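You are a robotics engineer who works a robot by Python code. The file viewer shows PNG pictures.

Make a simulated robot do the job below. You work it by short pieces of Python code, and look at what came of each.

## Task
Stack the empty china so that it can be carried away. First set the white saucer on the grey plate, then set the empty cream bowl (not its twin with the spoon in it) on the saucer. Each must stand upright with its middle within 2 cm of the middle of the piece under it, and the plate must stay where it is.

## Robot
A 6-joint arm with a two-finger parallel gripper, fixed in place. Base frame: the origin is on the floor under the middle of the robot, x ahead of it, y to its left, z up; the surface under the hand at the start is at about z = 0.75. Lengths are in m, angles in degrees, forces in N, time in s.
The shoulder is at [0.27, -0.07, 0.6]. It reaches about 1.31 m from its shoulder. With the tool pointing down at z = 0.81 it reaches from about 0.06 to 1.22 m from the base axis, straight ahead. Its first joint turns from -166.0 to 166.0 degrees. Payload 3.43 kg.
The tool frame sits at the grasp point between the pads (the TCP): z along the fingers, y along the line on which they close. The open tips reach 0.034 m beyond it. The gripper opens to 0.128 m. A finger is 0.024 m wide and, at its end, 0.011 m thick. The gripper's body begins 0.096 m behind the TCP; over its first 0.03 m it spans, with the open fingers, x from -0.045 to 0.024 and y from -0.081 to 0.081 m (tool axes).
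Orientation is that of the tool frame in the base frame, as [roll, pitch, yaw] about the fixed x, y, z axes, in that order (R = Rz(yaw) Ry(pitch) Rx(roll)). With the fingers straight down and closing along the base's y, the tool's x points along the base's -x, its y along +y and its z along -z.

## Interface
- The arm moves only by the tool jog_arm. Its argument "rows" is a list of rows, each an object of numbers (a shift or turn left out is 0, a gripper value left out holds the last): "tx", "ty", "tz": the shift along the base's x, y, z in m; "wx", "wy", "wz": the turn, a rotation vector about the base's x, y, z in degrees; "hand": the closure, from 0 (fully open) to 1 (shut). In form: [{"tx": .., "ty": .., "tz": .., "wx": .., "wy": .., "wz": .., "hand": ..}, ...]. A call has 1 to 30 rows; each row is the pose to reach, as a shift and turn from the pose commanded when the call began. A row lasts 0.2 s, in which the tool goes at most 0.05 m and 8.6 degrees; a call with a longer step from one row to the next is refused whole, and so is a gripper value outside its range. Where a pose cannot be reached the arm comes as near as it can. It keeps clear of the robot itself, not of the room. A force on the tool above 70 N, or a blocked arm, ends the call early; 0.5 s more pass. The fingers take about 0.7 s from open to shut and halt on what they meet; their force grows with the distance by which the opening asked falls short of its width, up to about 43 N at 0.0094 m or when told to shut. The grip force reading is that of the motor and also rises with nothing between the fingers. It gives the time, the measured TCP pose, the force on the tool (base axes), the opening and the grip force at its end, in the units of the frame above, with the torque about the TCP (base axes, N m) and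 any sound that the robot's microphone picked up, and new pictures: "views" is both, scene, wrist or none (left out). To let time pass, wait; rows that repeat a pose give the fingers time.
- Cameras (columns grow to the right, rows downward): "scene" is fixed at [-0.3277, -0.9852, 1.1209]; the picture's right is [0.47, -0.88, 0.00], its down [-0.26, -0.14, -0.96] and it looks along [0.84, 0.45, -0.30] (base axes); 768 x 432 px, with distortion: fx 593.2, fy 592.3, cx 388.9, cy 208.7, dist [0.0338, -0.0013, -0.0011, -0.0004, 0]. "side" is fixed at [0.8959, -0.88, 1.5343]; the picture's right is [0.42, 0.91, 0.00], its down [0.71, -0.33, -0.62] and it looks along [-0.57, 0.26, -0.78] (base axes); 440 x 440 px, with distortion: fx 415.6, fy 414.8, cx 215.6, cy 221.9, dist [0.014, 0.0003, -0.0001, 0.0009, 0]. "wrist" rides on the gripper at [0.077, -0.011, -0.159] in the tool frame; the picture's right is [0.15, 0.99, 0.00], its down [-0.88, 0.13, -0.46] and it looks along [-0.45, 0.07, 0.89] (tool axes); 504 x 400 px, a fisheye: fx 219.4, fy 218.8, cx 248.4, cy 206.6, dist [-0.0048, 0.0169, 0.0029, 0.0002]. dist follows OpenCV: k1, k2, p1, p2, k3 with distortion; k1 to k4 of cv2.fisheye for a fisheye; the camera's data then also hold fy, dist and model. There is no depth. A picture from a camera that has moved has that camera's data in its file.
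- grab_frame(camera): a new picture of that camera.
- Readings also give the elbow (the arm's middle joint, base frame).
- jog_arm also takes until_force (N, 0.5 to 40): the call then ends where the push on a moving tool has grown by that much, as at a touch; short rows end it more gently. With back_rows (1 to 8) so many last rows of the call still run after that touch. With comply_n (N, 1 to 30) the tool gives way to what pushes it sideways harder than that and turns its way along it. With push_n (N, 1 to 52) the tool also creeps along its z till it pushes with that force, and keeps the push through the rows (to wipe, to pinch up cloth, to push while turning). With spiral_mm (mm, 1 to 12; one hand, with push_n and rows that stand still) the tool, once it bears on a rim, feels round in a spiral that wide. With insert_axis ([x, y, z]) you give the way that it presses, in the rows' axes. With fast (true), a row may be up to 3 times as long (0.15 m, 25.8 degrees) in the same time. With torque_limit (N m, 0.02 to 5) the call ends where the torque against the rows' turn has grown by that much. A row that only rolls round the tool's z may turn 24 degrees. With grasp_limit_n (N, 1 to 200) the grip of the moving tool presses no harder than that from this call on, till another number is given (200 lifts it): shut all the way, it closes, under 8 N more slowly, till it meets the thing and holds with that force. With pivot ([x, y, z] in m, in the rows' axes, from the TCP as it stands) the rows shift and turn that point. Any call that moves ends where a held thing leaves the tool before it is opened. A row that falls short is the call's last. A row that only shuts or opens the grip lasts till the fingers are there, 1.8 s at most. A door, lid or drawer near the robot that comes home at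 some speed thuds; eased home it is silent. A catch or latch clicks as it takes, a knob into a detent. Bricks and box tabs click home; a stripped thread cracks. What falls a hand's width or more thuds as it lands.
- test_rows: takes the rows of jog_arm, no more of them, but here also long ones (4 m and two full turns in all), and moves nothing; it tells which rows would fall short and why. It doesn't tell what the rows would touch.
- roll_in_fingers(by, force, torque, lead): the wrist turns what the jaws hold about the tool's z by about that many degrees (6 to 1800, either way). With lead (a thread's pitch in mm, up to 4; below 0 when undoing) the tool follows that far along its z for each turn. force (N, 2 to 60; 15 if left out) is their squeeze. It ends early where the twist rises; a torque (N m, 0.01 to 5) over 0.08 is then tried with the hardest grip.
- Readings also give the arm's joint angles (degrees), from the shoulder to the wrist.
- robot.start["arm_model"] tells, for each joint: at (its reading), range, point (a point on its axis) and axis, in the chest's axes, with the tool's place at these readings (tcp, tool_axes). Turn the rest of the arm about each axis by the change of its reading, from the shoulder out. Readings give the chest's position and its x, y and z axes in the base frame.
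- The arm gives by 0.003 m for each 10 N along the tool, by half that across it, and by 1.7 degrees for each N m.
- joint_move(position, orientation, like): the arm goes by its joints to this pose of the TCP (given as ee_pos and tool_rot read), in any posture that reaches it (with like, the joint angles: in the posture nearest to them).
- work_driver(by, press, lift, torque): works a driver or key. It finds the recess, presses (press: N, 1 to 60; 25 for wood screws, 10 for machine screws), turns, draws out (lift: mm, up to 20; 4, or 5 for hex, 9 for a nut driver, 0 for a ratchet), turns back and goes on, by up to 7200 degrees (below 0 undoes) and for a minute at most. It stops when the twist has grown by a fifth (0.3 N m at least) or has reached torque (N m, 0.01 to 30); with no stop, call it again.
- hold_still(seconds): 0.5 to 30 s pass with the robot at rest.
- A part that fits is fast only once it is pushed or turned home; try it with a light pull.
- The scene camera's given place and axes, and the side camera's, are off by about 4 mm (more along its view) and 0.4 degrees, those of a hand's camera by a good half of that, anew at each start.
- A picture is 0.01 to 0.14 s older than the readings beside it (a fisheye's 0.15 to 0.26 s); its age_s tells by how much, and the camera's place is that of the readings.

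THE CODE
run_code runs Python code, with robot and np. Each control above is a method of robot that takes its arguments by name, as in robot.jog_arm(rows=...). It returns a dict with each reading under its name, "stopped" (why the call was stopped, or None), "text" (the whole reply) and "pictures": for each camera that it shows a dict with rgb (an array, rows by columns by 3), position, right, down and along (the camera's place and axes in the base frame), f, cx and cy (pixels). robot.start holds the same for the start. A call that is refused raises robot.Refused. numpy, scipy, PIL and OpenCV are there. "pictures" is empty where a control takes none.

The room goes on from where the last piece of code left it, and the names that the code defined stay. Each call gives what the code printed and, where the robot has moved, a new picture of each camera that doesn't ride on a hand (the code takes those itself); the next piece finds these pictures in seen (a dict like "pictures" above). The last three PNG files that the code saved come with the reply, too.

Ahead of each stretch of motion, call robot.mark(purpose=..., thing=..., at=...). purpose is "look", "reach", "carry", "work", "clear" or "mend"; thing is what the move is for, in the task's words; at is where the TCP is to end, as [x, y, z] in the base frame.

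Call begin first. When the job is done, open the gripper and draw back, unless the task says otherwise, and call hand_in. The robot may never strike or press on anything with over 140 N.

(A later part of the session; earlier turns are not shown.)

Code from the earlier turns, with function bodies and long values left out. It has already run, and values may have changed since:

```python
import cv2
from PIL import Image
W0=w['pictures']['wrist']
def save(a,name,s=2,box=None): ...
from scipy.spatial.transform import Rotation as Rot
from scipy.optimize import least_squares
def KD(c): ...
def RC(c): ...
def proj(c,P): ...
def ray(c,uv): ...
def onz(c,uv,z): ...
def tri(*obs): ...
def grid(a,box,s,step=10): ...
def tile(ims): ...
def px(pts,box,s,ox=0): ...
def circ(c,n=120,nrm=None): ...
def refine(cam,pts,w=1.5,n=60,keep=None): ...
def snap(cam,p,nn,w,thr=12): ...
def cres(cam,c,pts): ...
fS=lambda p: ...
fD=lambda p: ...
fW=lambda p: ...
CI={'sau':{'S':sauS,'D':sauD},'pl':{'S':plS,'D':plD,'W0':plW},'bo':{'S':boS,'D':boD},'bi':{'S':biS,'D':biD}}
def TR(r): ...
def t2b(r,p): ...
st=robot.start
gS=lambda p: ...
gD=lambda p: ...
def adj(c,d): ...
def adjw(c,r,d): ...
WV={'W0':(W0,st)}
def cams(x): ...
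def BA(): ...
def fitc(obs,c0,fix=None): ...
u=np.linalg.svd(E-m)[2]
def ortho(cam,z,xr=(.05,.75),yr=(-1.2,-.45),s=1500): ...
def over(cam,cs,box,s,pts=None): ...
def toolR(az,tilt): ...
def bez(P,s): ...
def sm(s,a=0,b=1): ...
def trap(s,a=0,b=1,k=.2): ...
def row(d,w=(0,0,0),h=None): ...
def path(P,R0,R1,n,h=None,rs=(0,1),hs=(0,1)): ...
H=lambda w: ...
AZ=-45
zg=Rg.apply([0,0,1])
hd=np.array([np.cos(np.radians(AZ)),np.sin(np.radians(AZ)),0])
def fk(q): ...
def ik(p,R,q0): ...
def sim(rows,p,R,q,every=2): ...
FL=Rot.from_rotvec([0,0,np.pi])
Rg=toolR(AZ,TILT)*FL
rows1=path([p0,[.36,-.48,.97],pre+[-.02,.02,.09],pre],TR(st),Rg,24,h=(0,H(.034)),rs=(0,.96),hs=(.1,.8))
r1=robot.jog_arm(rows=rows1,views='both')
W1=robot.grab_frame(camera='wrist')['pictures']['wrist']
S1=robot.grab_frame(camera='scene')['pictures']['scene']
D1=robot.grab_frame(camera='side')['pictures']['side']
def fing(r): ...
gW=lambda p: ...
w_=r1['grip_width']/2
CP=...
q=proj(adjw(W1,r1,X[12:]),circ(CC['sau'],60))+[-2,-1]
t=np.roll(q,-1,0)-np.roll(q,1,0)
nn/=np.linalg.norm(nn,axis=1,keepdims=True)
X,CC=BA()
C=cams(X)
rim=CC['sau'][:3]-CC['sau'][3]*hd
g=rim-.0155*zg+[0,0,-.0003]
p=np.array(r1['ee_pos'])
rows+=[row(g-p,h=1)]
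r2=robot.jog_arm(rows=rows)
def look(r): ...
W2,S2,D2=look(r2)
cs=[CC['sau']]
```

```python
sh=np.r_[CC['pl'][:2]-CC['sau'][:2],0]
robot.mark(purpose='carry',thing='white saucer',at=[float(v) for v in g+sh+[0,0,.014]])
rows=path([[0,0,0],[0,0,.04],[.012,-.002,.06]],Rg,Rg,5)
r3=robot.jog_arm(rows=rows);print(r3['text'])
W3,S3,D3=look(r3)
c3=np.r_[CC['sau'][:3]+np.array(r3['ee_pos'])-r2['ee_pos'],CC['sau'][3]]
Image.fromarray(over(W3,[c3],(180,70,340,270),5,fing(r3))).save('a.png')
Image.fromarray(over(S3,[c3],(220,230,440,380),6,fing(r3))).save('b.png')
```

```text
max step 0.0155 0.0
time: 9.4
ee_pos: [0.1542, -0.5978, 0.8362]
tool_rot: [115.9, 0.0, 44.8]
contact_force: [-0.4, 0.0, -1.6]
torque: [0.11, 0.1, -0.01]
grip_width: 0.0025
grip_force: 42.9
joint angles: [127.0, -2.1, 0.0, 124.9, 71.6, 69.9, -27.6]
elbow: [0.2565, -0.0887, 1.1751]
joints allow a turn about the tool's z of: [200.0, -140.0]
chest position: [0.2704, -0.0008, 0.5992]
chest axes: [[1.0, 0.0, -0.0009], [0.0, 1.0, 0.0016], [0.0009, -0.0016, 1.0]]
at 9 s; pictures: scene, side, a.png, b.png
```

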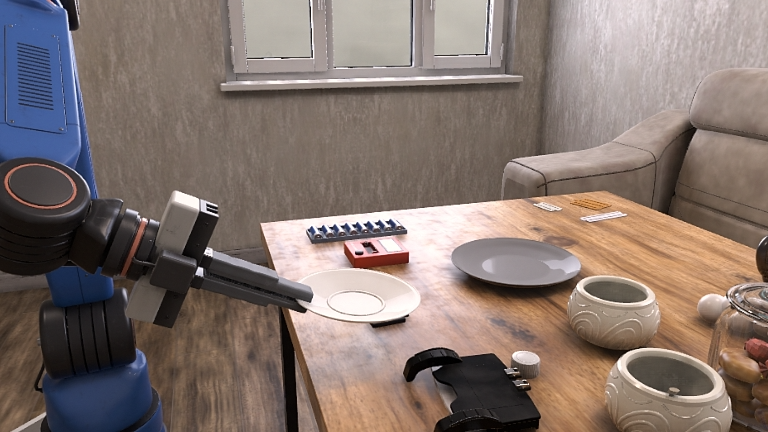

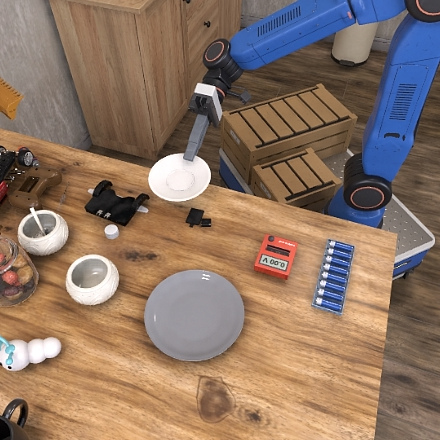

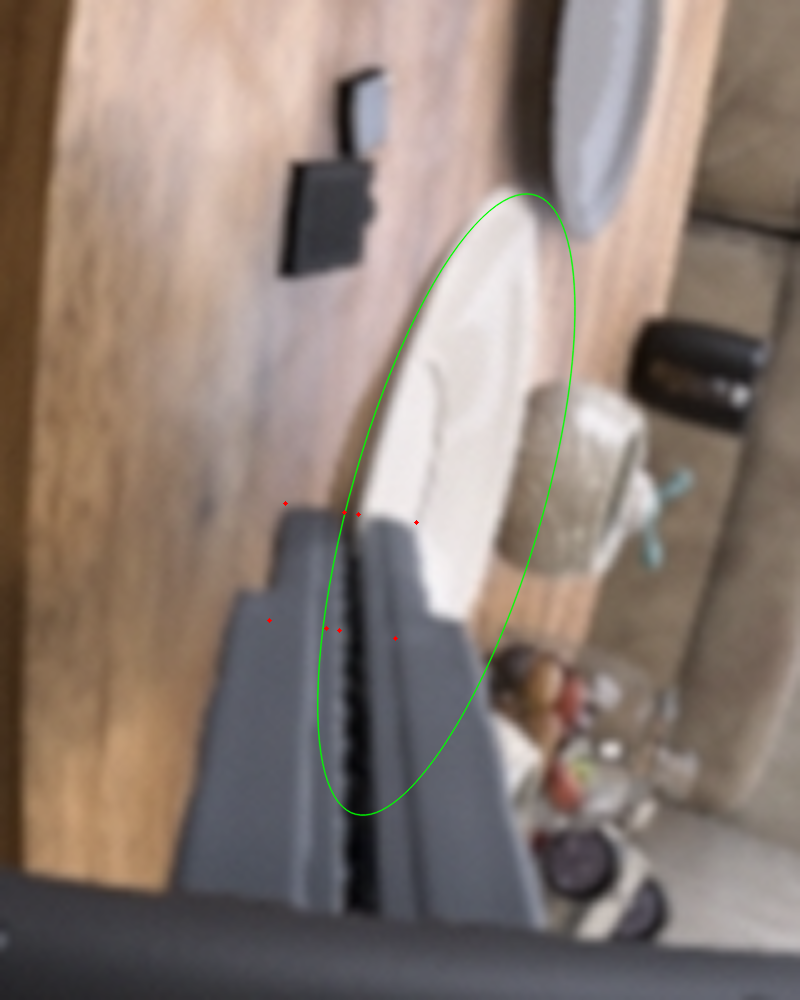

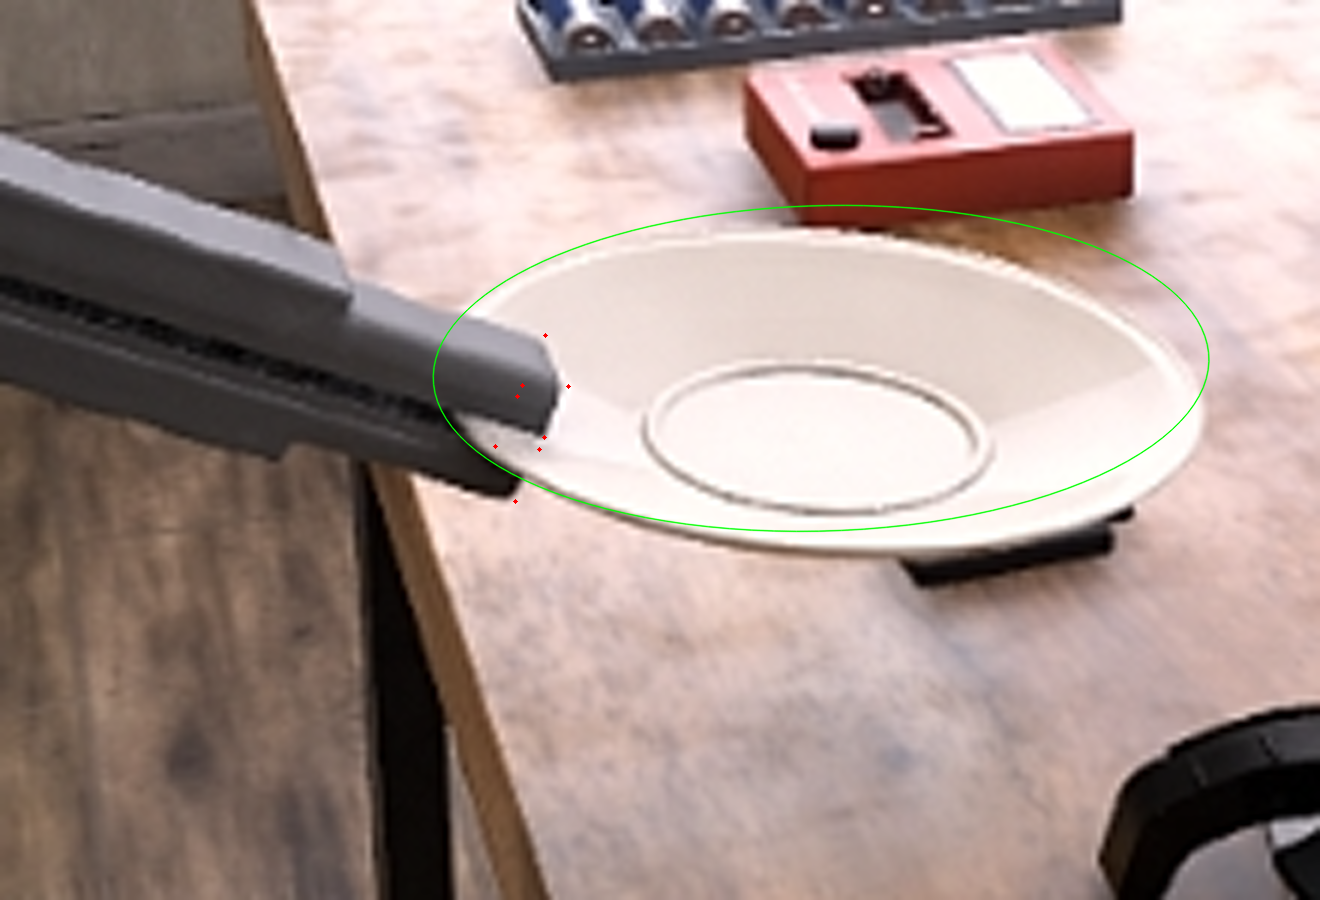

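```python
def edge(cam,c,w=2,n=60,mask=None):
    P=circ(c,n);q=proj(cam,P);t=np.roll(q,-1,0)-np.roll(q,1,0);nn=np.c_[t[:,1],-t[:,0]];nn/=np.linalg.norm(nn,axis=1,keepdims=True)
    k=np.ones(n,bool) if mask is None else mask(P)
    return snap(cam,q[k],nn[k],w)
def fit6(obs,c0):
    f=lambda x:np.concatenate([cres(cam,np.insert(x,3,c0[3]),p) for cam,p in obs])
    s=least_squares(f,np.delete(c0,3),loss='soft_l1',f_scale=.3,x_scale=[.001]*3+[.02]*2);return np.insert(s.x,3,c0[3]),s.fun.std()
pS=px([(470,312),(540,262),(650,231),(760,224),(880,232),(1000,260),(1110,308),(1180,365),(1203,420),(1170,485),(1080,535),(900,560),(750,550),(620,520),(520,475)],(220,230),6)
c3,e=fit6([(S3,pS)],np.r_[c3,0,0]);print(c3,e)
pD=edge(D3,c3,2.5,mask=lambda P:(P-c3[:3])@hd>-.06)
c3,e=fit6([(S3,pS),(D3,pD)],c3);print(c3,np.degrees(c3[4:]),e)
Rs=Rot.from_rotvec([c3[4],c3[5],0]);print('centre in tool',TR(r3).inv().apply(c3[:3]-r3['ee_pos']))
for tl in(26,24,23,22,20):
    dR=Rot.from_rotvec(np.radians(tl-26)*Rg.apply([1,0,0]));p=np.array(r3['ee_pos'])
    foot=dR.apply(c3[:3]+Rs.apply(.04*hd+[0,0,-.0206])-p);cen=dR.apply(c3[:3]-p)
    tcp=np.r_[CC['pl'][:2]-cen[:2],.7565-foot[2]];Rt=dR*TR(r3)
    out=[]
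    for v in([0,-.0123,.034],[0,-.0175,-.003],[0,-.066,-.096]):
        a=tcp+Rt.apply(v);rr=np.linalg.norm(a[:2]-CC['pl'][:2]);out.append((round(rr,3),round(a[2]-np.interp(rr,[.05,.0997,.1],[.7565,.7712,.749]),4)))
    print(tl,tcp.round(4),np.array(out).tolist())
```

```text
[ 0.22686332 -0.65449838  0.81602104  0.07492368  0.09708414  0.04267804] 0.26124645959494536
[ 0.22573926 -0.65520989  0.81658117  0.07492368  0.09346352  0.04415014] [5.35506524 2.52961665] 1.23794002749269
centre in tool [0.01030919 0.0221642  0.09056008]
26 [ 0.462  -0.7015  0.8005] [[0.067, 0.0131], [0.102, 0.0371], [0.207, 0.0341]]
24 [ 0.4616 -0.701   0.796 ] [[0.066, 0.0096], [0.102, 0.0322], [0.207, 0.0255]]
23 [ 0.4614 -0.7008  0.7937] [[0.066, 0.0078], [0.102, 0.0297], [0.206, 0.0212]]
22 [ 0.4612 -0.7007  0.7914] [[0.066, 0.006], [0.102, 0.0273], [0.206, 0.017]]
20 [ 0.4609 -0.7004  0.7868] [[0.066, 0.0025], [0.102, 0.0223], [0.206, 0.0084]]
at 9 s; pictures: none, as the robot has not moved
```

```python
def white_edge(cam,seed,thr=200):
    im=cam['rgb'].astype(np.uint8);b=cv2.resize(im[...,2],None,fx=4,fy=4,interpolation=cv2.INTER_LINEAR)
    n,l=cv2.connectedComponents((b>thr).astype(np.uint8));m=(l==l[int(seed[1]*4),int(seed[0]*4)]).astype(np.uint8)
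    c=max(cv2.findContours(m,cv2.RETR_EXTERNAL,cv2.CHAIN_APPROX_NONE)[0],key=len)[:,0];return (c[::10]+.5)/4-.5
pD=white_edge(D3,(179,182),170);pD=pD[np.linalg.norm(pD-proj(D3,t2b(r3,[0,0,.022])),axis=1)>9]
pW=px([(505,185),(470,215),(430,295),(390,390),(368,470),(533,225),(538,300),(525,400),(500,510),(472,600)],(180,70),5)
c3,e=fit6([(S3,pS),(D3,pD),(W3,pW)],c3);print(c3,np.degrees(c3[4:]),e)
Rs=Rot.from_rotvec([c3[4],c3[5],0]);print('centre in tool',TR(r3).inv().apply(c3[:3]-r3['ee_pos']))
Image.fromarray(tile([over(D3,[c3],(135,130,225,220),8,fing(r3)),over(W3,[c3],(220,90,320,230),5,fing(r3))])).save('a.png')
for tl in(26,24,23,22,20):
    dR=Rot.from_rotvec(np.radians(tl-26)*Rg.apply([1,0,0]));p=np.array(r3['ee_pos'])
    foot=dR.apply(c3[:3]+Rs.apply(.04*hd+[0,0,-.0206])-p);cen=dR.apply(c3[:3]-p)
    tcp=np.r_[CC['pl'][:2]-cen[:2],.7565-foot[2]];Rt=dR*TR(r3)
    out=[]
    for v in([0,-.0123,.034],[0,-.0175,-.003],[0,-.066,-.096]):
        a=tcp+Rt.apply(v);rr=np.linalg.norm(a[:2]-CC['pl'][:2]);out.append((round(rr,3),round(a[2]-np.interp(rr,[.05,.0997,.1],[.7565,.7712,.749]),4)))
    print(tl,tcp.round(4),np.array(out).tolist())
```

```text
[ 0.21612643 -0.659632    0.82143145  0.07492368  0.0808486   0.05294693] [4.63228347 3.0336357 ] 0.3792242812897249
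centre in tool [0.00037224 0.02493921 0.08517092]
26 [ 0.4716 -0.697   0.7956] [[0.062, 0.0095], [0.098, 0.0105], [0.203, 0.0291]]
24 [ 0.4713 -0.6967  0.7912] [[0.062, 0.0061], [0.098, 0.0057], [0.202, 0.0207]]
23 [ 0.4712 -0.6966  0.7889] [[0.062, 0.0044], [0.098, 0.0034], [0.202, 0.0165]]
22 [ 0.471  -0.6965  0.7867] [[0.061, 0.0028], [0.098, 0.001], [0.202, 0.0123]]
20 [ 0.4709 -0.6963  0.7822] [[0.061, -0.0006], [0.097, -0.0037], [0.201, 0.0038]]
at 9 s; pictures: a.png
```

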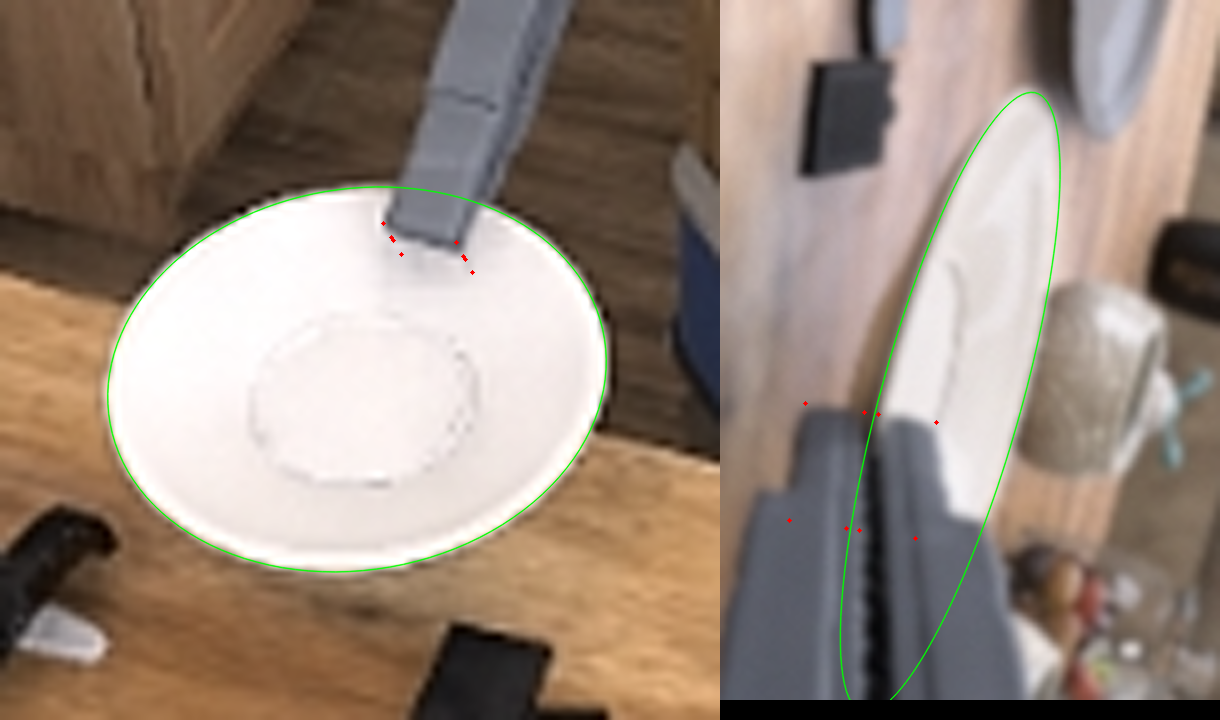

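```python
xg=Rg.apply([1,0,0]);dR=Rot.from_rotvec(np.radians(-1)*xg)
p=np.array(r3['ee_pos']);tgt=np.array([.4715,-.6969,.7934])+.001*hd
rows=path([p,[.3,-.645,.85],tgt+[0,0,.07],tgt+[0,0,.008]],TR(r3),dR*TR(r3),14)
t=robot.test_rows(rows=rows)['text'];print(t);sim(rows,p,TR(r3),r3['joint angles'])
assert 'every row' in t
r4=robot.jog_arm(rows=rows);print(r4['text'])
W4,S4,D4=look(r4)
def carried(c,ra,rb):
    d=TR(rb)*TR(ra).inv();n=(d*Rot.from_rotvec([c[4],c[5],0])).apply([0,0,1])
    return np.r_[d.apply(c[:3]-ra['ee_pos'])+rb['ee_pos'],c[3],-n[1],n[0]]
c4=carried(c3,r3,r4);print(c4,CC['pl'])
cs=[c4,CC['pl']]
Image.fromarray(over(W4,cs,(180,70,340,270),5,fing(r4))).save('a.png')
Image.fromarray(over(S4,cs,(340,170,600,310),5,fing(r4))).save('b.png')
Image.fromarray(over(D4,cs,(130,230,270,370),6,fing(r4))).save('c.png')
```

```text
max step 0.0315 0.1
every row is in reach
2 [ 0.176 -0.605  0.838] [124.  -3.   0. 126.  73.  68. -27.] wrist [ 0.016 -0.444  0.948]
4 [ 0.232 -0.623  0.843] [117.  -4.   0. 127.  76.  62. -25.] wrist [ 0.073 -0.462  0.952]
6 [ 0.292 -0.642  0.847] [108.  -5.   0. 127.  79.  55. -23.] wrist [ 0.132 -0.481  0.955]
8 [ 0.352 -0.66   0.848] [100.  -5.   0. 127.  83.  48. -21.] wrist [ 0.192 -0.499  0.955]
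10 [ 0.412 -0.679  0.843] [ 92.  -3.   0. 126.  88.  42. -22.] wrist [ 0.252 -0.518  0.95 ]
12 [ 0.464 -0.695  0.822] [ 86.  -0.   0. 126.  95.  36. -26.] wrist [ 0.304 -0.534  0.928]
14 [ 0.472 -0.698  0.801] [ 85.   1.   0. 127. 100.  36. -31.] wrist [ 0.312 -0.536  0.907]
time: 12.7
ee_pos: [0.4734, -0.6977, 0.8025]
tool_rot: [115.2, 0.1, 45.0]
contact_force: [-0.8, -0.5, -1.9]
torque: [0.13, 0.13, 0.06]
grip_width: 0.0025
grip_force: 43.0
joint angles: [84.9, 0.8, 0.0, 126.7, 98.6, 35.7, -30.1]
elbow: [0.2753, -0.1238, 1.1712]
joints allow a turn about the tool's z of: [200.0, -140.0]
chest position: [0.2706, -0.0009, 0.5992]
chest axes: [[1.0, 0.0001, -0.0012], [-0.0001, 1.0, 0.0019], [0.0012, -0.0019, 1.0]]
[ 0.53564794 -0.75945533  0.78880103  0.07492368  0.07070465  0.04577233] [ 0.5335437  -0.75887714  0.77019656  0.09969619]
at 13 s; pictures: scene, side, a.png, b.png, c.png
```

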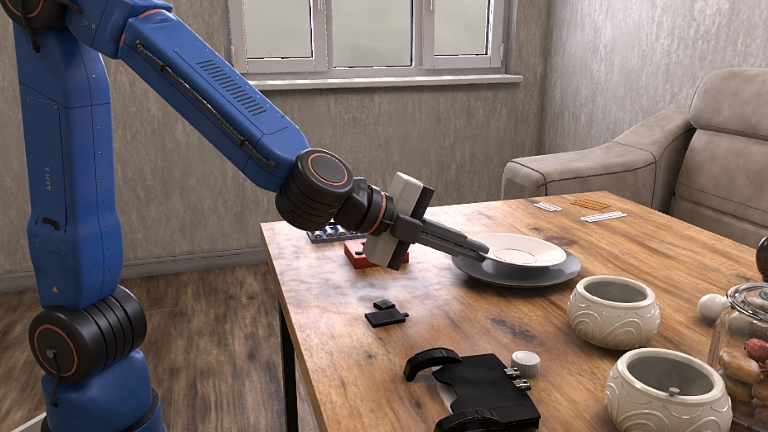

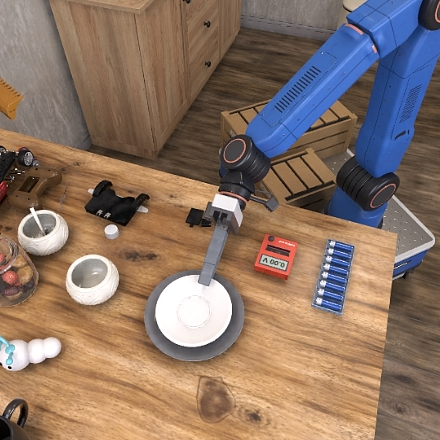

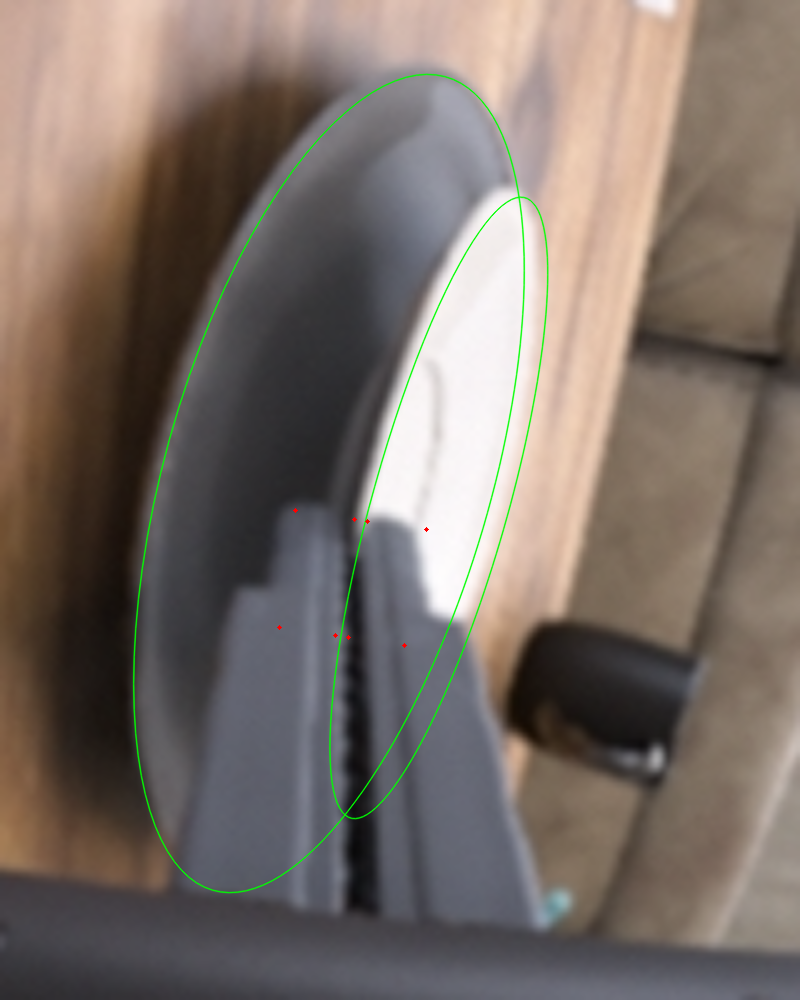

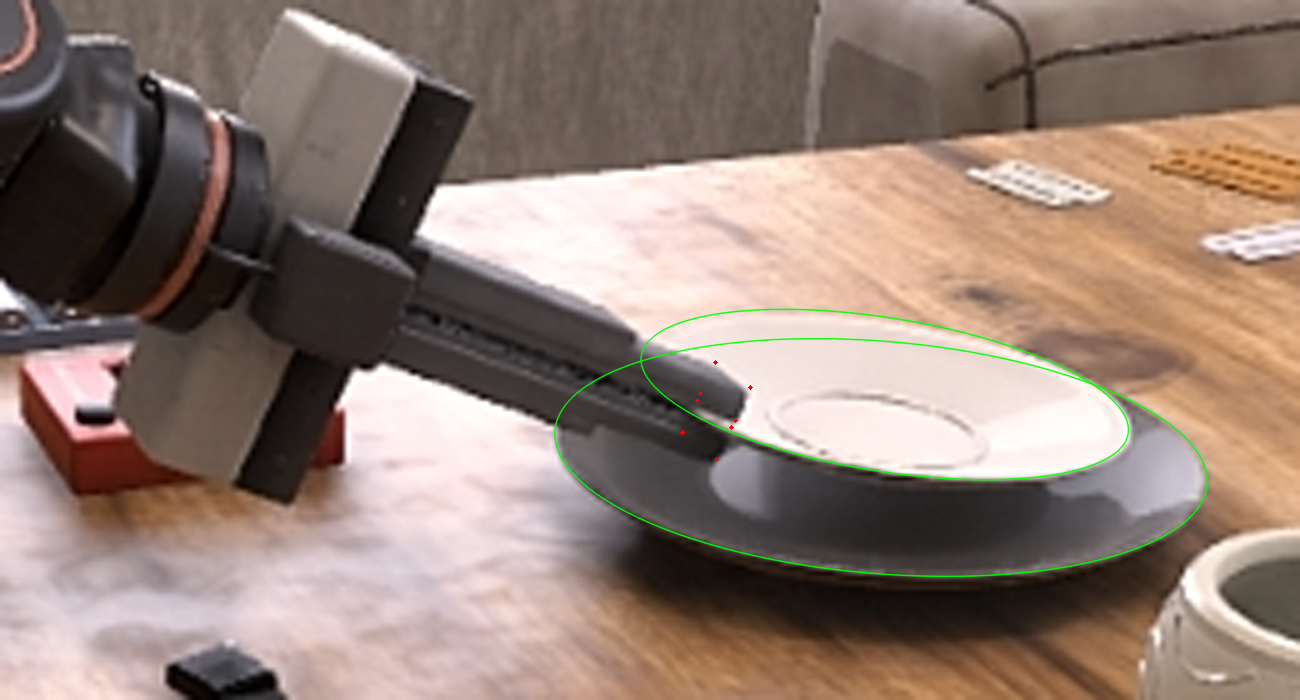

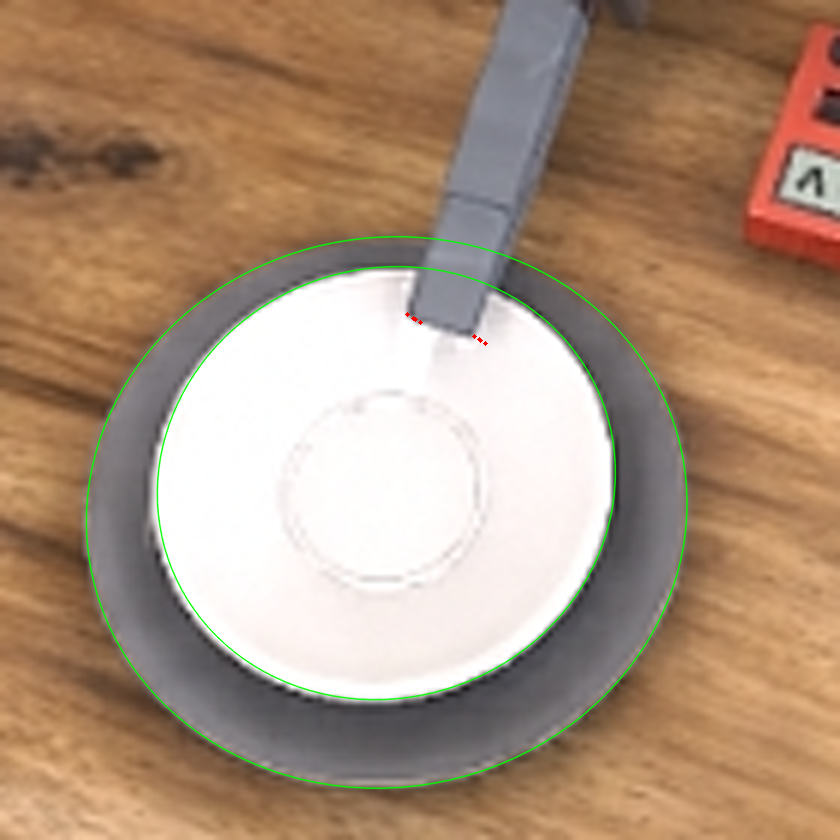

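```python
rows=[row([0,0,-z]) for z in(.003,.006,.008,.010,.012,.014,.016)]
r5=robot.jog_arm(rows=rows,until_force=2.5);print(r5['text'])
W5,S5,D5=look(r5)
Image.fromarray(over(W5,[],(180,70,340,270),5)).save('a.png')
Image.fromarray(over(S5,[],(420,210,600,310),7)).save('b.png')
```

```text
time: 14.9
ee_pos: [0.4712, -0.6985, 0.7871]
tool_rot: [114.9, 0.1, 45.1]
contact_force: [0.7, 0.5, -0.5]
torque: [-0.03, -0.01, 0.06]
grip_width: 0.0024
grip_force: 42.9
joint angles: [85.1, 1.7, 0.0, 127.7, 101.5, 36.6, -33.7]
elbow: [0.2752, -0.1291, 1.172]
joints allow a turn about the tool's z of: [200.0, -140.0]
chest position: [0.2706, -0.0009, 0.5992]
chest axes: [[1.0, 0.0, -0.0012], [0.0, 1.0, 0.0018], [0.0012, -0.0018, 1.0]]
stopped in row 7: the force on the tool changed by as much as was asked; the commanded pose now lies on the row's line, as far along as the tool got
at 15 s; pictures: scene, side, a.png, b.png
```

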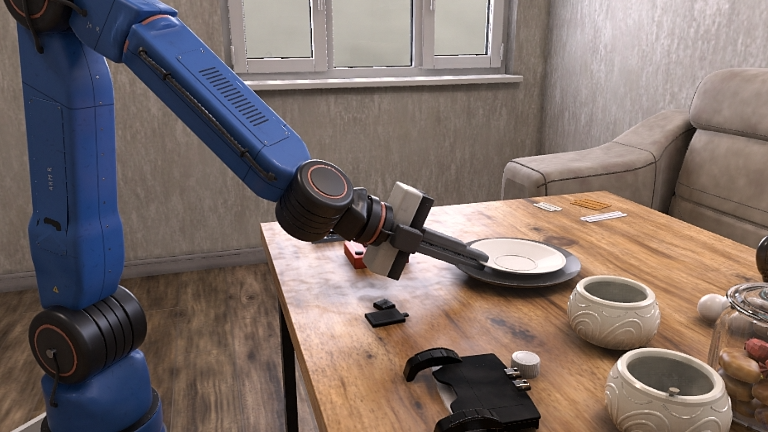

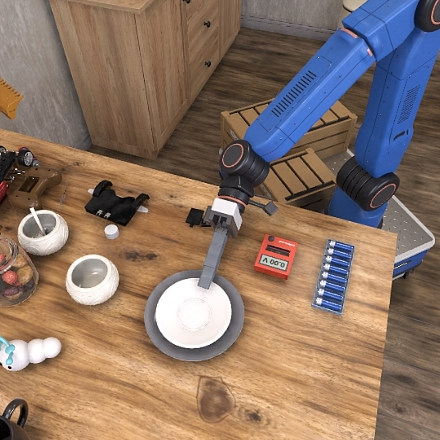

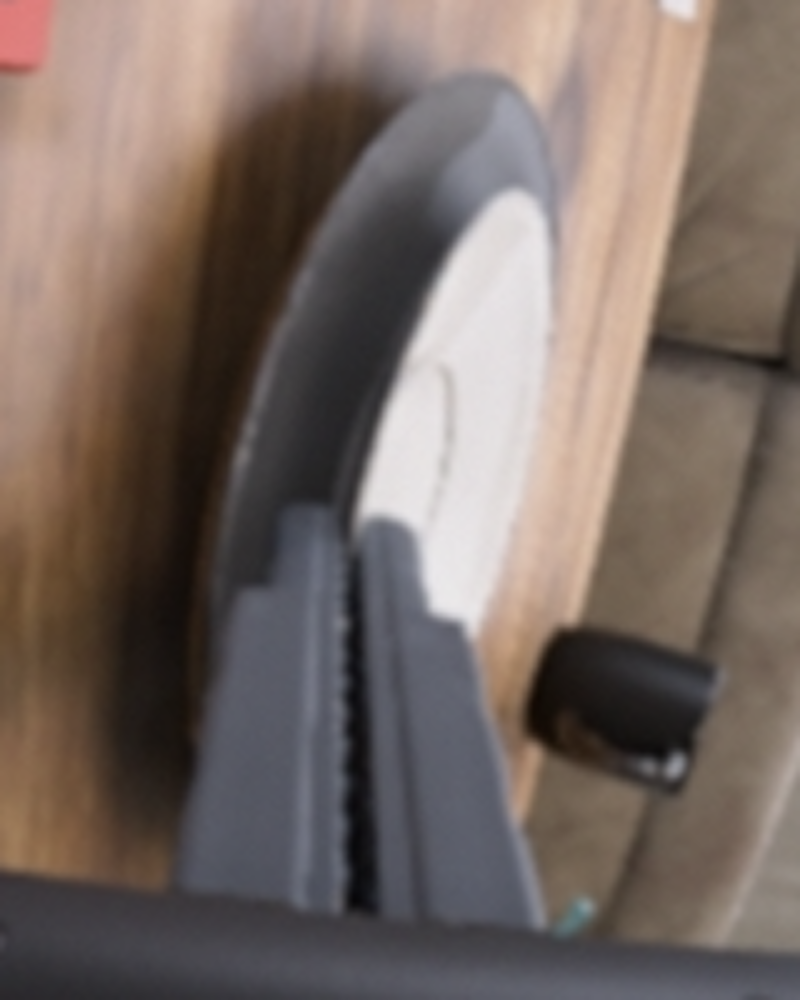

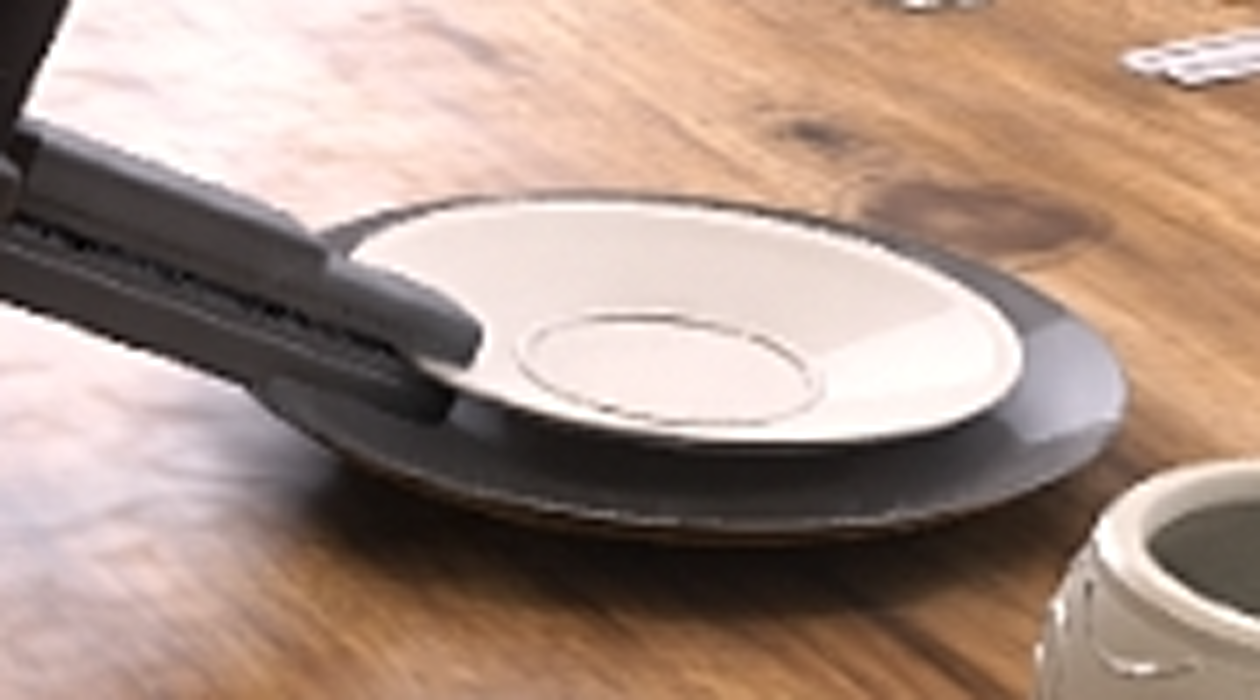

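```python
pS=px([(355,250),(420,214),(520,198),(650,200),(780,220),(900,260),(990,310),(1023,355),(995,402),(900,435),(780,443),(650,432),(530,405)],(420,210),7)
pD=white_edge(D5,(193,312),190);pD=pD[np.linalg.norm(pD-proj(D5,t2b(r5,[0,0,.022])),axis=1)>12]
pW=px([(518,188),(475,215),(430,290),(390,380),(365,465),(547,230),(552,300),(540,400),(515,510),(485,605)],(180,70),5)
c5,e=fit6([(S5,pS),(D5,pD),(W5,pW)],carried(c3,r3,r5));print(c5,np.degrees(c5[4:]),e)
Rs=Rot.from_rotvec([c5[4],c5[5],0]);print('far foot',c5[:3]+Rs.apply(.04*hd+[0,0,-.0206]))
for v in([0,-.0123,.034],[.012,-.0123,.034],[0,-.0176,-.002],[0,-.066,-.096]):
    a=t2b(r5,v);print(np.linalg.norm(a[:2]-CC['pl'][:2]).round(4),a[2].round(4))
```

```text
[ 0.53436638 -0.76076853  0.77693774  0.07492368  0.03171825  0.01257519] [1.81732169 0.72050549] 0.49678493407933333
far foot [ 0.56238378 -0.78837966  0.75509717]
0.0611 0.7616
0.0621 0.7616
0.096 0.772
0.2016 0.7677
at 15 s; pictures: none, as the robot has not moved
```

```python
up=np.array([0,0,1.]);h=H(.0125)
a=.005*up
back=lambda d:a-d*hd+up*(d*np.tan(np.radians(21))+max(0,d-.022)*.4)
robot.mark(purpose='clear',thing='white saucer',at=[float(v) for v in np.array(r5['ee_pos'])+back(.038)])
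rows=[row(a*.5,h=h),row(a,h=h),row(a,h=h),row(a,h=h)]+[row(back(d),h=h) for d in(.002,.007,.014,.022,.031,.038)]
r6=robot.jog_arm(rows=rows);print(r6['text'])
W6,S6,D6=look(r6)
cs=[CC['pl'],np.r_[CC['pl'][:2],.7757,.0749]]
Image.fromarray(over(W6,cs,(180,70,340,270),5)).save('a.png')
Image.fromarray(over(S6,cs,(420,210,600,310),7)).save('b.png')
Image.fromarray(over(D6,cs,(130,230,270,370),6)).save('c.png')
```

```text
time: 17.3
ee_pos: [0.4449, -0.6707, 0.814]
tool_rot: [114.9, 0.1, 45.1]
contact_force: [0.6, -0.1, -0.6]
torque: [0.0, 0.02, -0.01]
grip_width: 0.0123
grip_force: 0.2
joint angles: [88.3, -2.7, 0.0, 128.8, 94.7, 38.6, -27.7]
elbow: [0.2702, -0.0877, 1.1746]
joints allow a turn about the tool's z of: [200.0, -140.0]
chest position: [0.2706, -0.0008, 0.5992]
chest axes: [[1.0, 0.0, -0.0011], [0.0, 1.0, 0.0017], [0.0011, -0.0017, 1.0]]
at 17 s; pictures: scene, side, a.png, b.png, c.png
```

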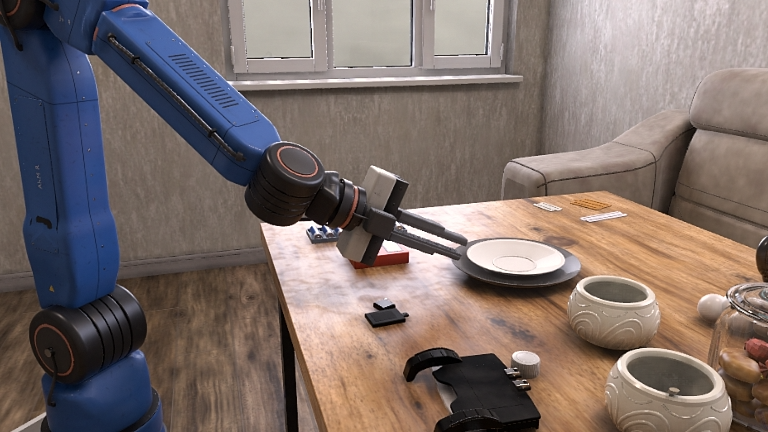

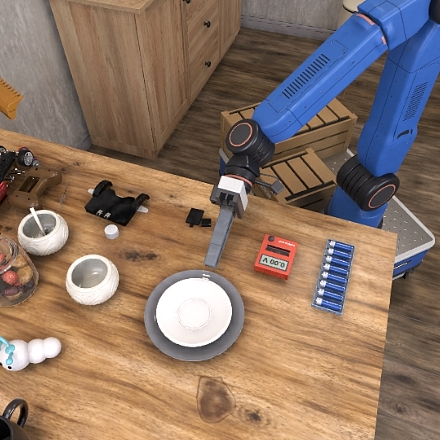

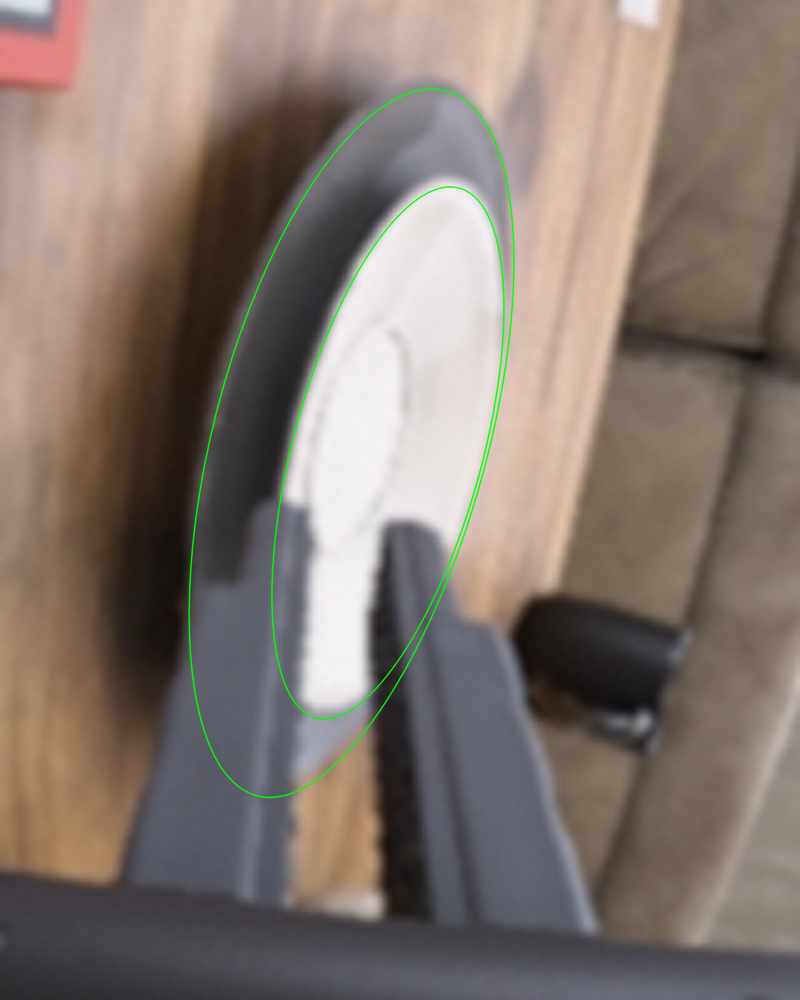

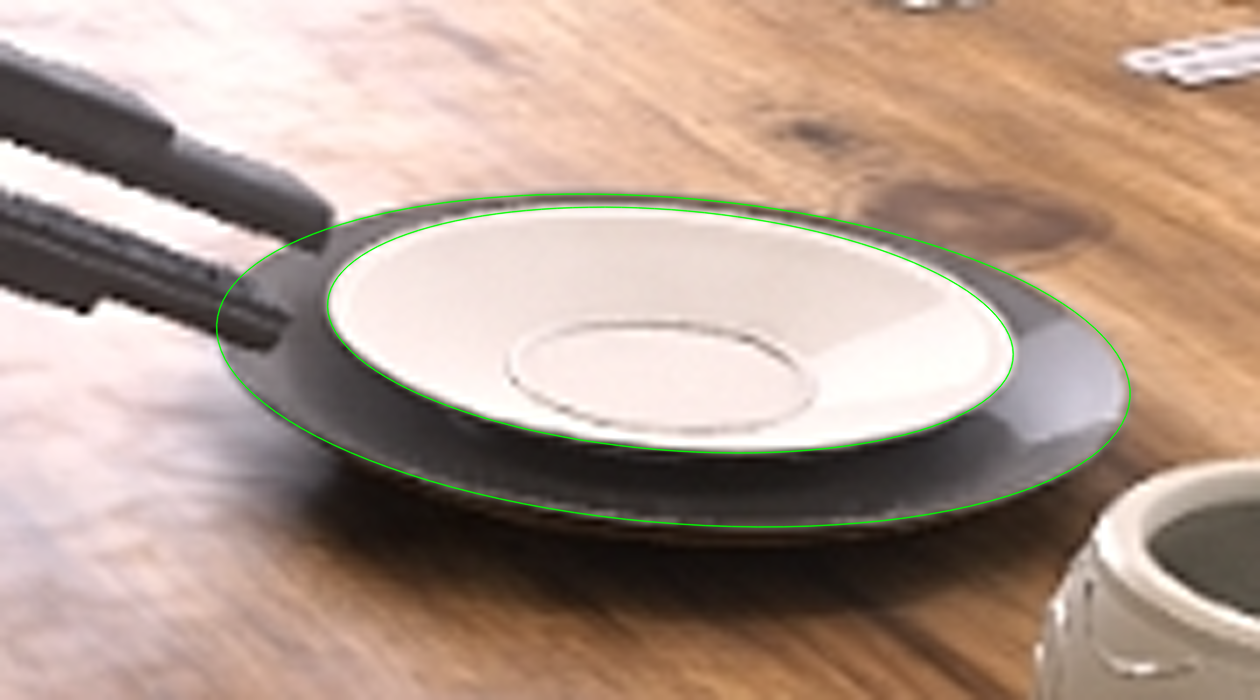

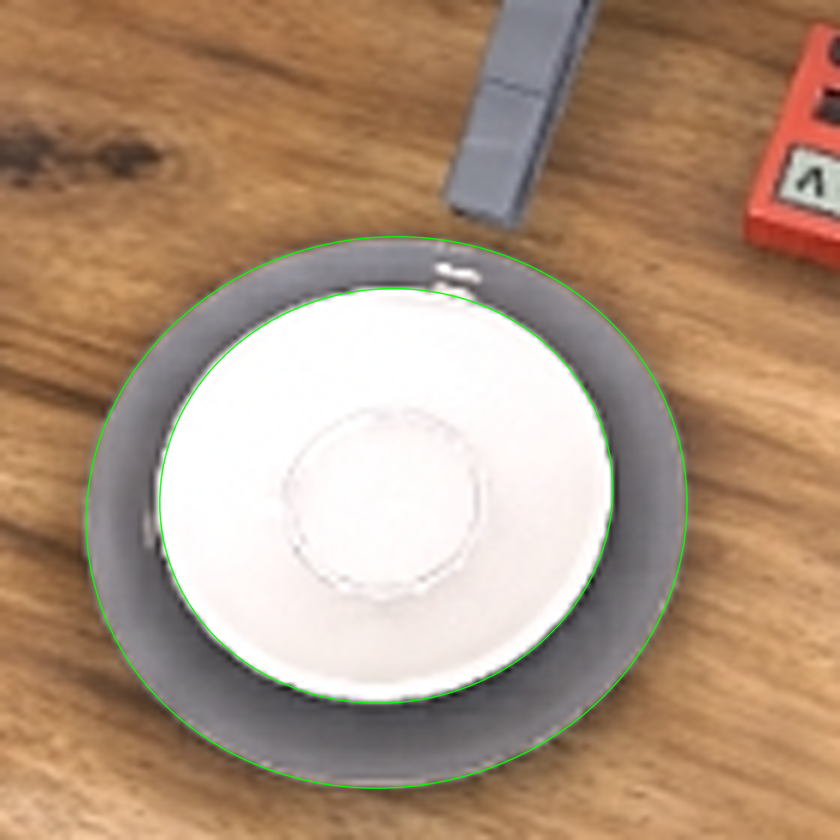

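```python
c6,e=fitc([(S6,edge(S6,cs[1],1.5)),(D6,edge(D6,cs[1],1.5))],cs[1]);print('saucer',c6,e)
bc=(CC['bo'][:2]+CC['bi'][:2])/2
Rb=toolR(AZ,90)*FL;p=np.array(r6['ee_pos']);pb=np.r_[bc,.87]
rows=path([p,p+[-.005,-.03,.09],pb+[0,.01,.09],pb],TR(r6),Rb,14,h=(H(.0125),0),rs=(0,.9),hs=(.15,.75))
t=robot.test_rows(rows=rows)['text'];print(t);sim(rows,p,TR(r6),r6['joint angles'],1)
low=[]
for r in rows:
    R_=Rot.from_rotvec([r['wx'],r['wy'],r['wz']],degrees=True)*TR(r6);w=(1-r['hand'])*.064+.011
    low.append((p+[r['tx'],r['ty'],r['tz']]+R_.apply([0,-w,.034]))[2])
print(np.round(low,3))
assert 'every row' in t
robot.mark(purpose='reach',thing='empty cream bowl',at=[float(bc[0]),float(bc[1]),.805])
r7=robot.jog_arm(rows=rows);print(r7['text'])
W7,S7,D7=look(r7)
cs=[CC['bo'],np.r_[bc,.783,.053]]
Image.fromarray(over(W7,cs,(130,60,370,280),5,fing(r7))).save('a.png')
```

```text
saucer [ 0.5333 -0.7594  0.7766  0.0749] 0.24
max step 0.0284 6.5
every row is in reach
1 [ 0.445 -0.672  0.819] [ 88.  -3.   0. 128.  92.  38. -25.] wrist [ 0.285 -0.513  0.929]
2 [ 0.443 -0.679  0.832] [ 88.  -3.   0. 124.  81.  36. -14.] wrist [ 0.289 -0.526  0.958]
3 [ 0.44  -0.695  0.852] [ 87.  -2.   0. 118.  64.  37.   4.] wrist [ 0.296 -0.552  1.   ]
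4 [ 0.435 -0.716  0.87 ] [ 86.   0.   0. 111.  48.  41.  19.] wrist [ 0.304 -0.586  1.04 ]
5 [ 0.429 -0.74   0.885] [ 86.   3.   0. 103.  36.  46.  30.] wrist [ 0.313 -0.624  1.074]
6 [ 0.423 -0.765  0.897] [85.  7.  0. 96. 27. 53. 38.] wrist [ 0.322 -0.664  1.103]
7 [ 0.416 -0.791  0.906] [84. 11.  0. 88. 20. 61. 44.] wrist [ 0.333 -0.708  1.127]
8 [ 0.41  -0.818  0.912] [84. 16.  0. 79. 14. 69. 48.] wrist [ 0.345 -0.753  1.146]
9 [ 0.403 -0.845  0.915] [83. 21.  0. 70. 10. 77. 51.] wrist [ 0.357 -0.799  1.158]
10 [ 0.396 -0.873  0.914] [83. 27.  0. 60.  5. 86. 52.] wrist [ 0.37  -0.846  1.162]
11 [ 0.39  -0.899  0.906] [82. 33.  0. 51.  2. 94. 53.] wrist [ 0.38  -0.889  1.156]
12 [ 0.386 -0.917  0.889] [82. 36.  0. 47.  0. 97. 53.] wrist [ 0.385 -0.916  1.14 ]
13 [ 0.385 -0.923  0.875] [82. 37.  0. 47.  0. 96. 53.] wrist [ 0.385 -0.923  1.126]
14 [ 0.385 -0.923  0.87 ] [82. 37.  0. 48.  0. 95. 53.] wrist [ 0.385 -0.923  1.121]
[0.788 0.8   0.816 0.829 0.837 0.844 0.851 0.858 0.864 0.869 0.868 0.855 0.841 0.836]
time: 21.2
ee_pos: [0.3854, -0.922, 0.8701]
tool_rot: [-179.8, 0.4, 44.7]
contact_force: [-0.9, 0.4, -0.4]
torque: [-0.04, 0.01, -0.02]
grip_width: 0.1268
grip_force: 0.2
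joint angles: [82.2, 36.3, 0.0, 48.3, -0.3, 95.1, 53.0]
elbow: [0.3194, -0.4442, 1.0357]
joints allow a turn about the tool's z of: [120.0, -220.0]
chest position: [0.2704, -0.0021, 0.5975]
chest axes: [[1.0, 0.0, -0.0012], [0.0, 1.0, 0.0034], [0.0012, -0.0034, 1.0]]
at 21 s; pictures: scene, side, a.png
```

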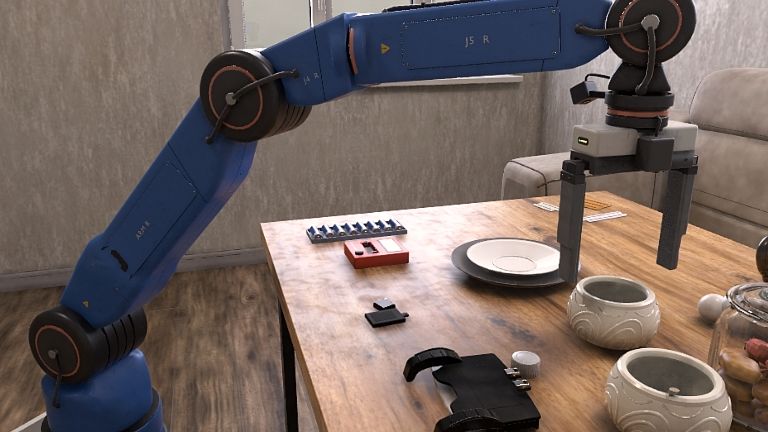

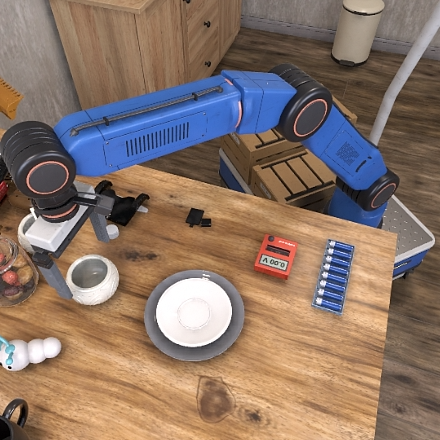

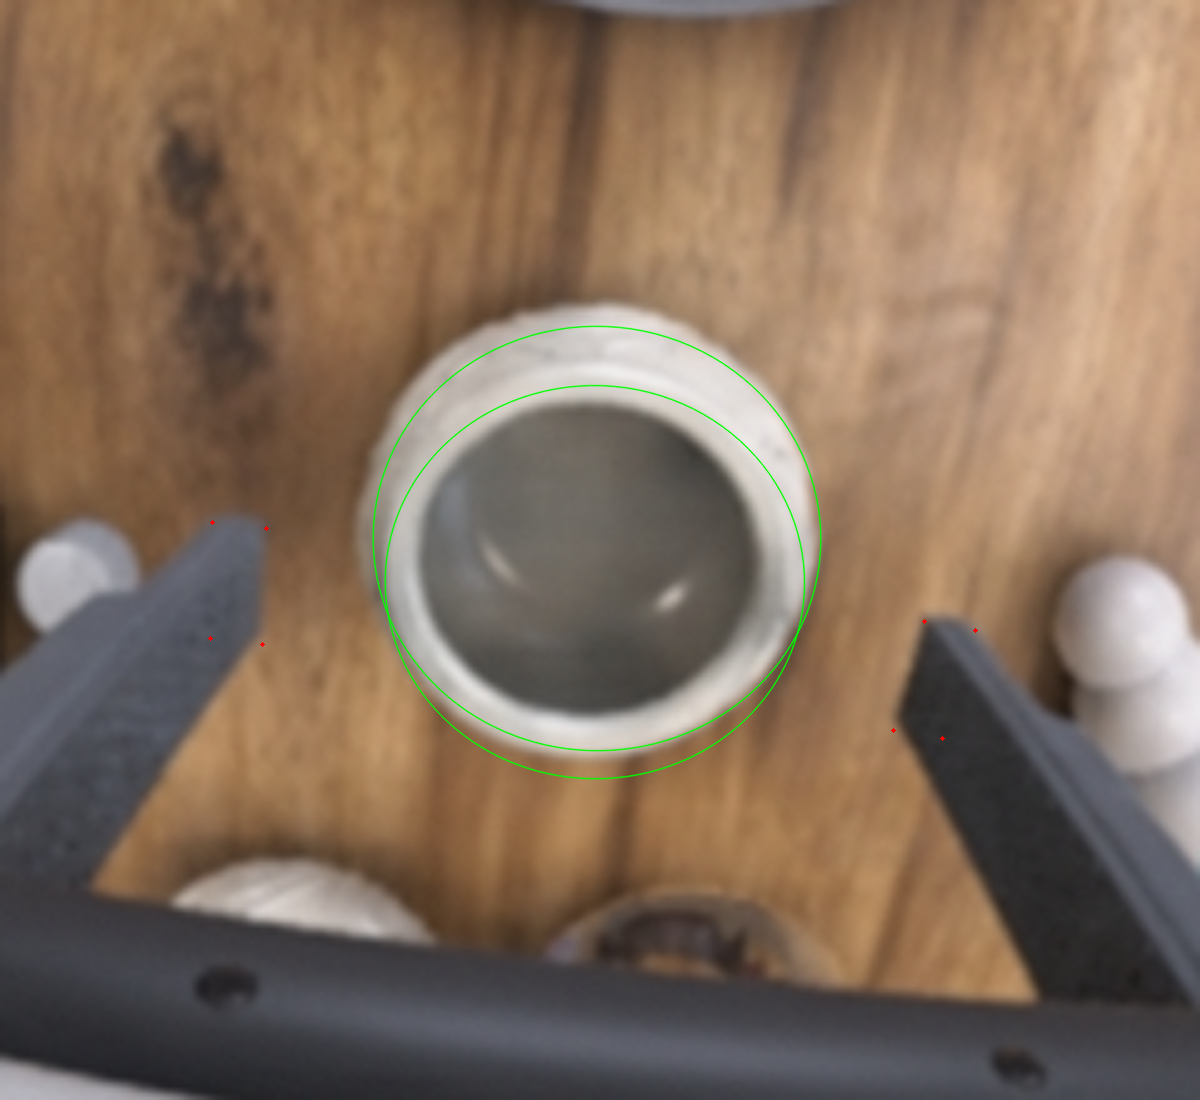

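```python
pW=refine(W7,px([(418,560),(450,460),(520,413),(590,402),(680,425),(740,490),(758,560),(730,645),(660,700),(585,716),(500,692),(440,635)],(130,60),5))
print(fitc([(W7,pW)],CC['bi']))
s=least_squares(lambda x:cres(W7,[x[0],x[1],.812,x[2]],pW),[*bc,.0357]);print(s.x,bc)
for i in range(3):
    w=robot.grab_frame(camera='wrist')['pictures']['wrist'];print(TR(r7).inv().apply(w['position']-r7['ee_pos']),TR(r7).inv().apply(w['along']))
print(TR(r1).inv().apply(W1['position']-r1['ee_pos']),TR(r1).inv().apply(W1['along']))
print(TR(st).inv().apply(W0['position']-st['ee_pos']),TR(st).inv().apply(W0['along']))
Image.fromarray(tile([over(S7,[CC['bi']],(545,220,695,360),5,fing(r7)),over(D7,[CC['bi']],(40,220,130,320),7,fing(r7))])).save('a.png')
```

```text
(array([ 0.3785, -0.9279,  0.7718,  0.0416]), np.float64(0.52))
[ 0.38715316 -0.91771116  0.03514758] [ 0.38493592 -0.92342728]
[ 0.07746735 -0.01143115 -0.15880576] [-0.44996612  0.06828908  0.89043009]
[ 0.07746735 -0.01143115 -0.15880576] [-0.44996612  0.06828908  0.89043009]
[ 0.07746735 -0.01143115 -0.15880576] [-0.44996612  0.06828908  0.89043009]
[ 0.07642266 -0.01069847 -0.15860069] [-0.45239109  0.06408235  0.88950681]
[ 0.07645769 -0.0094     -0.15963409] [-0.45310533  0.0677      0.88882378]
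at 21 s; pictures: a.png
```

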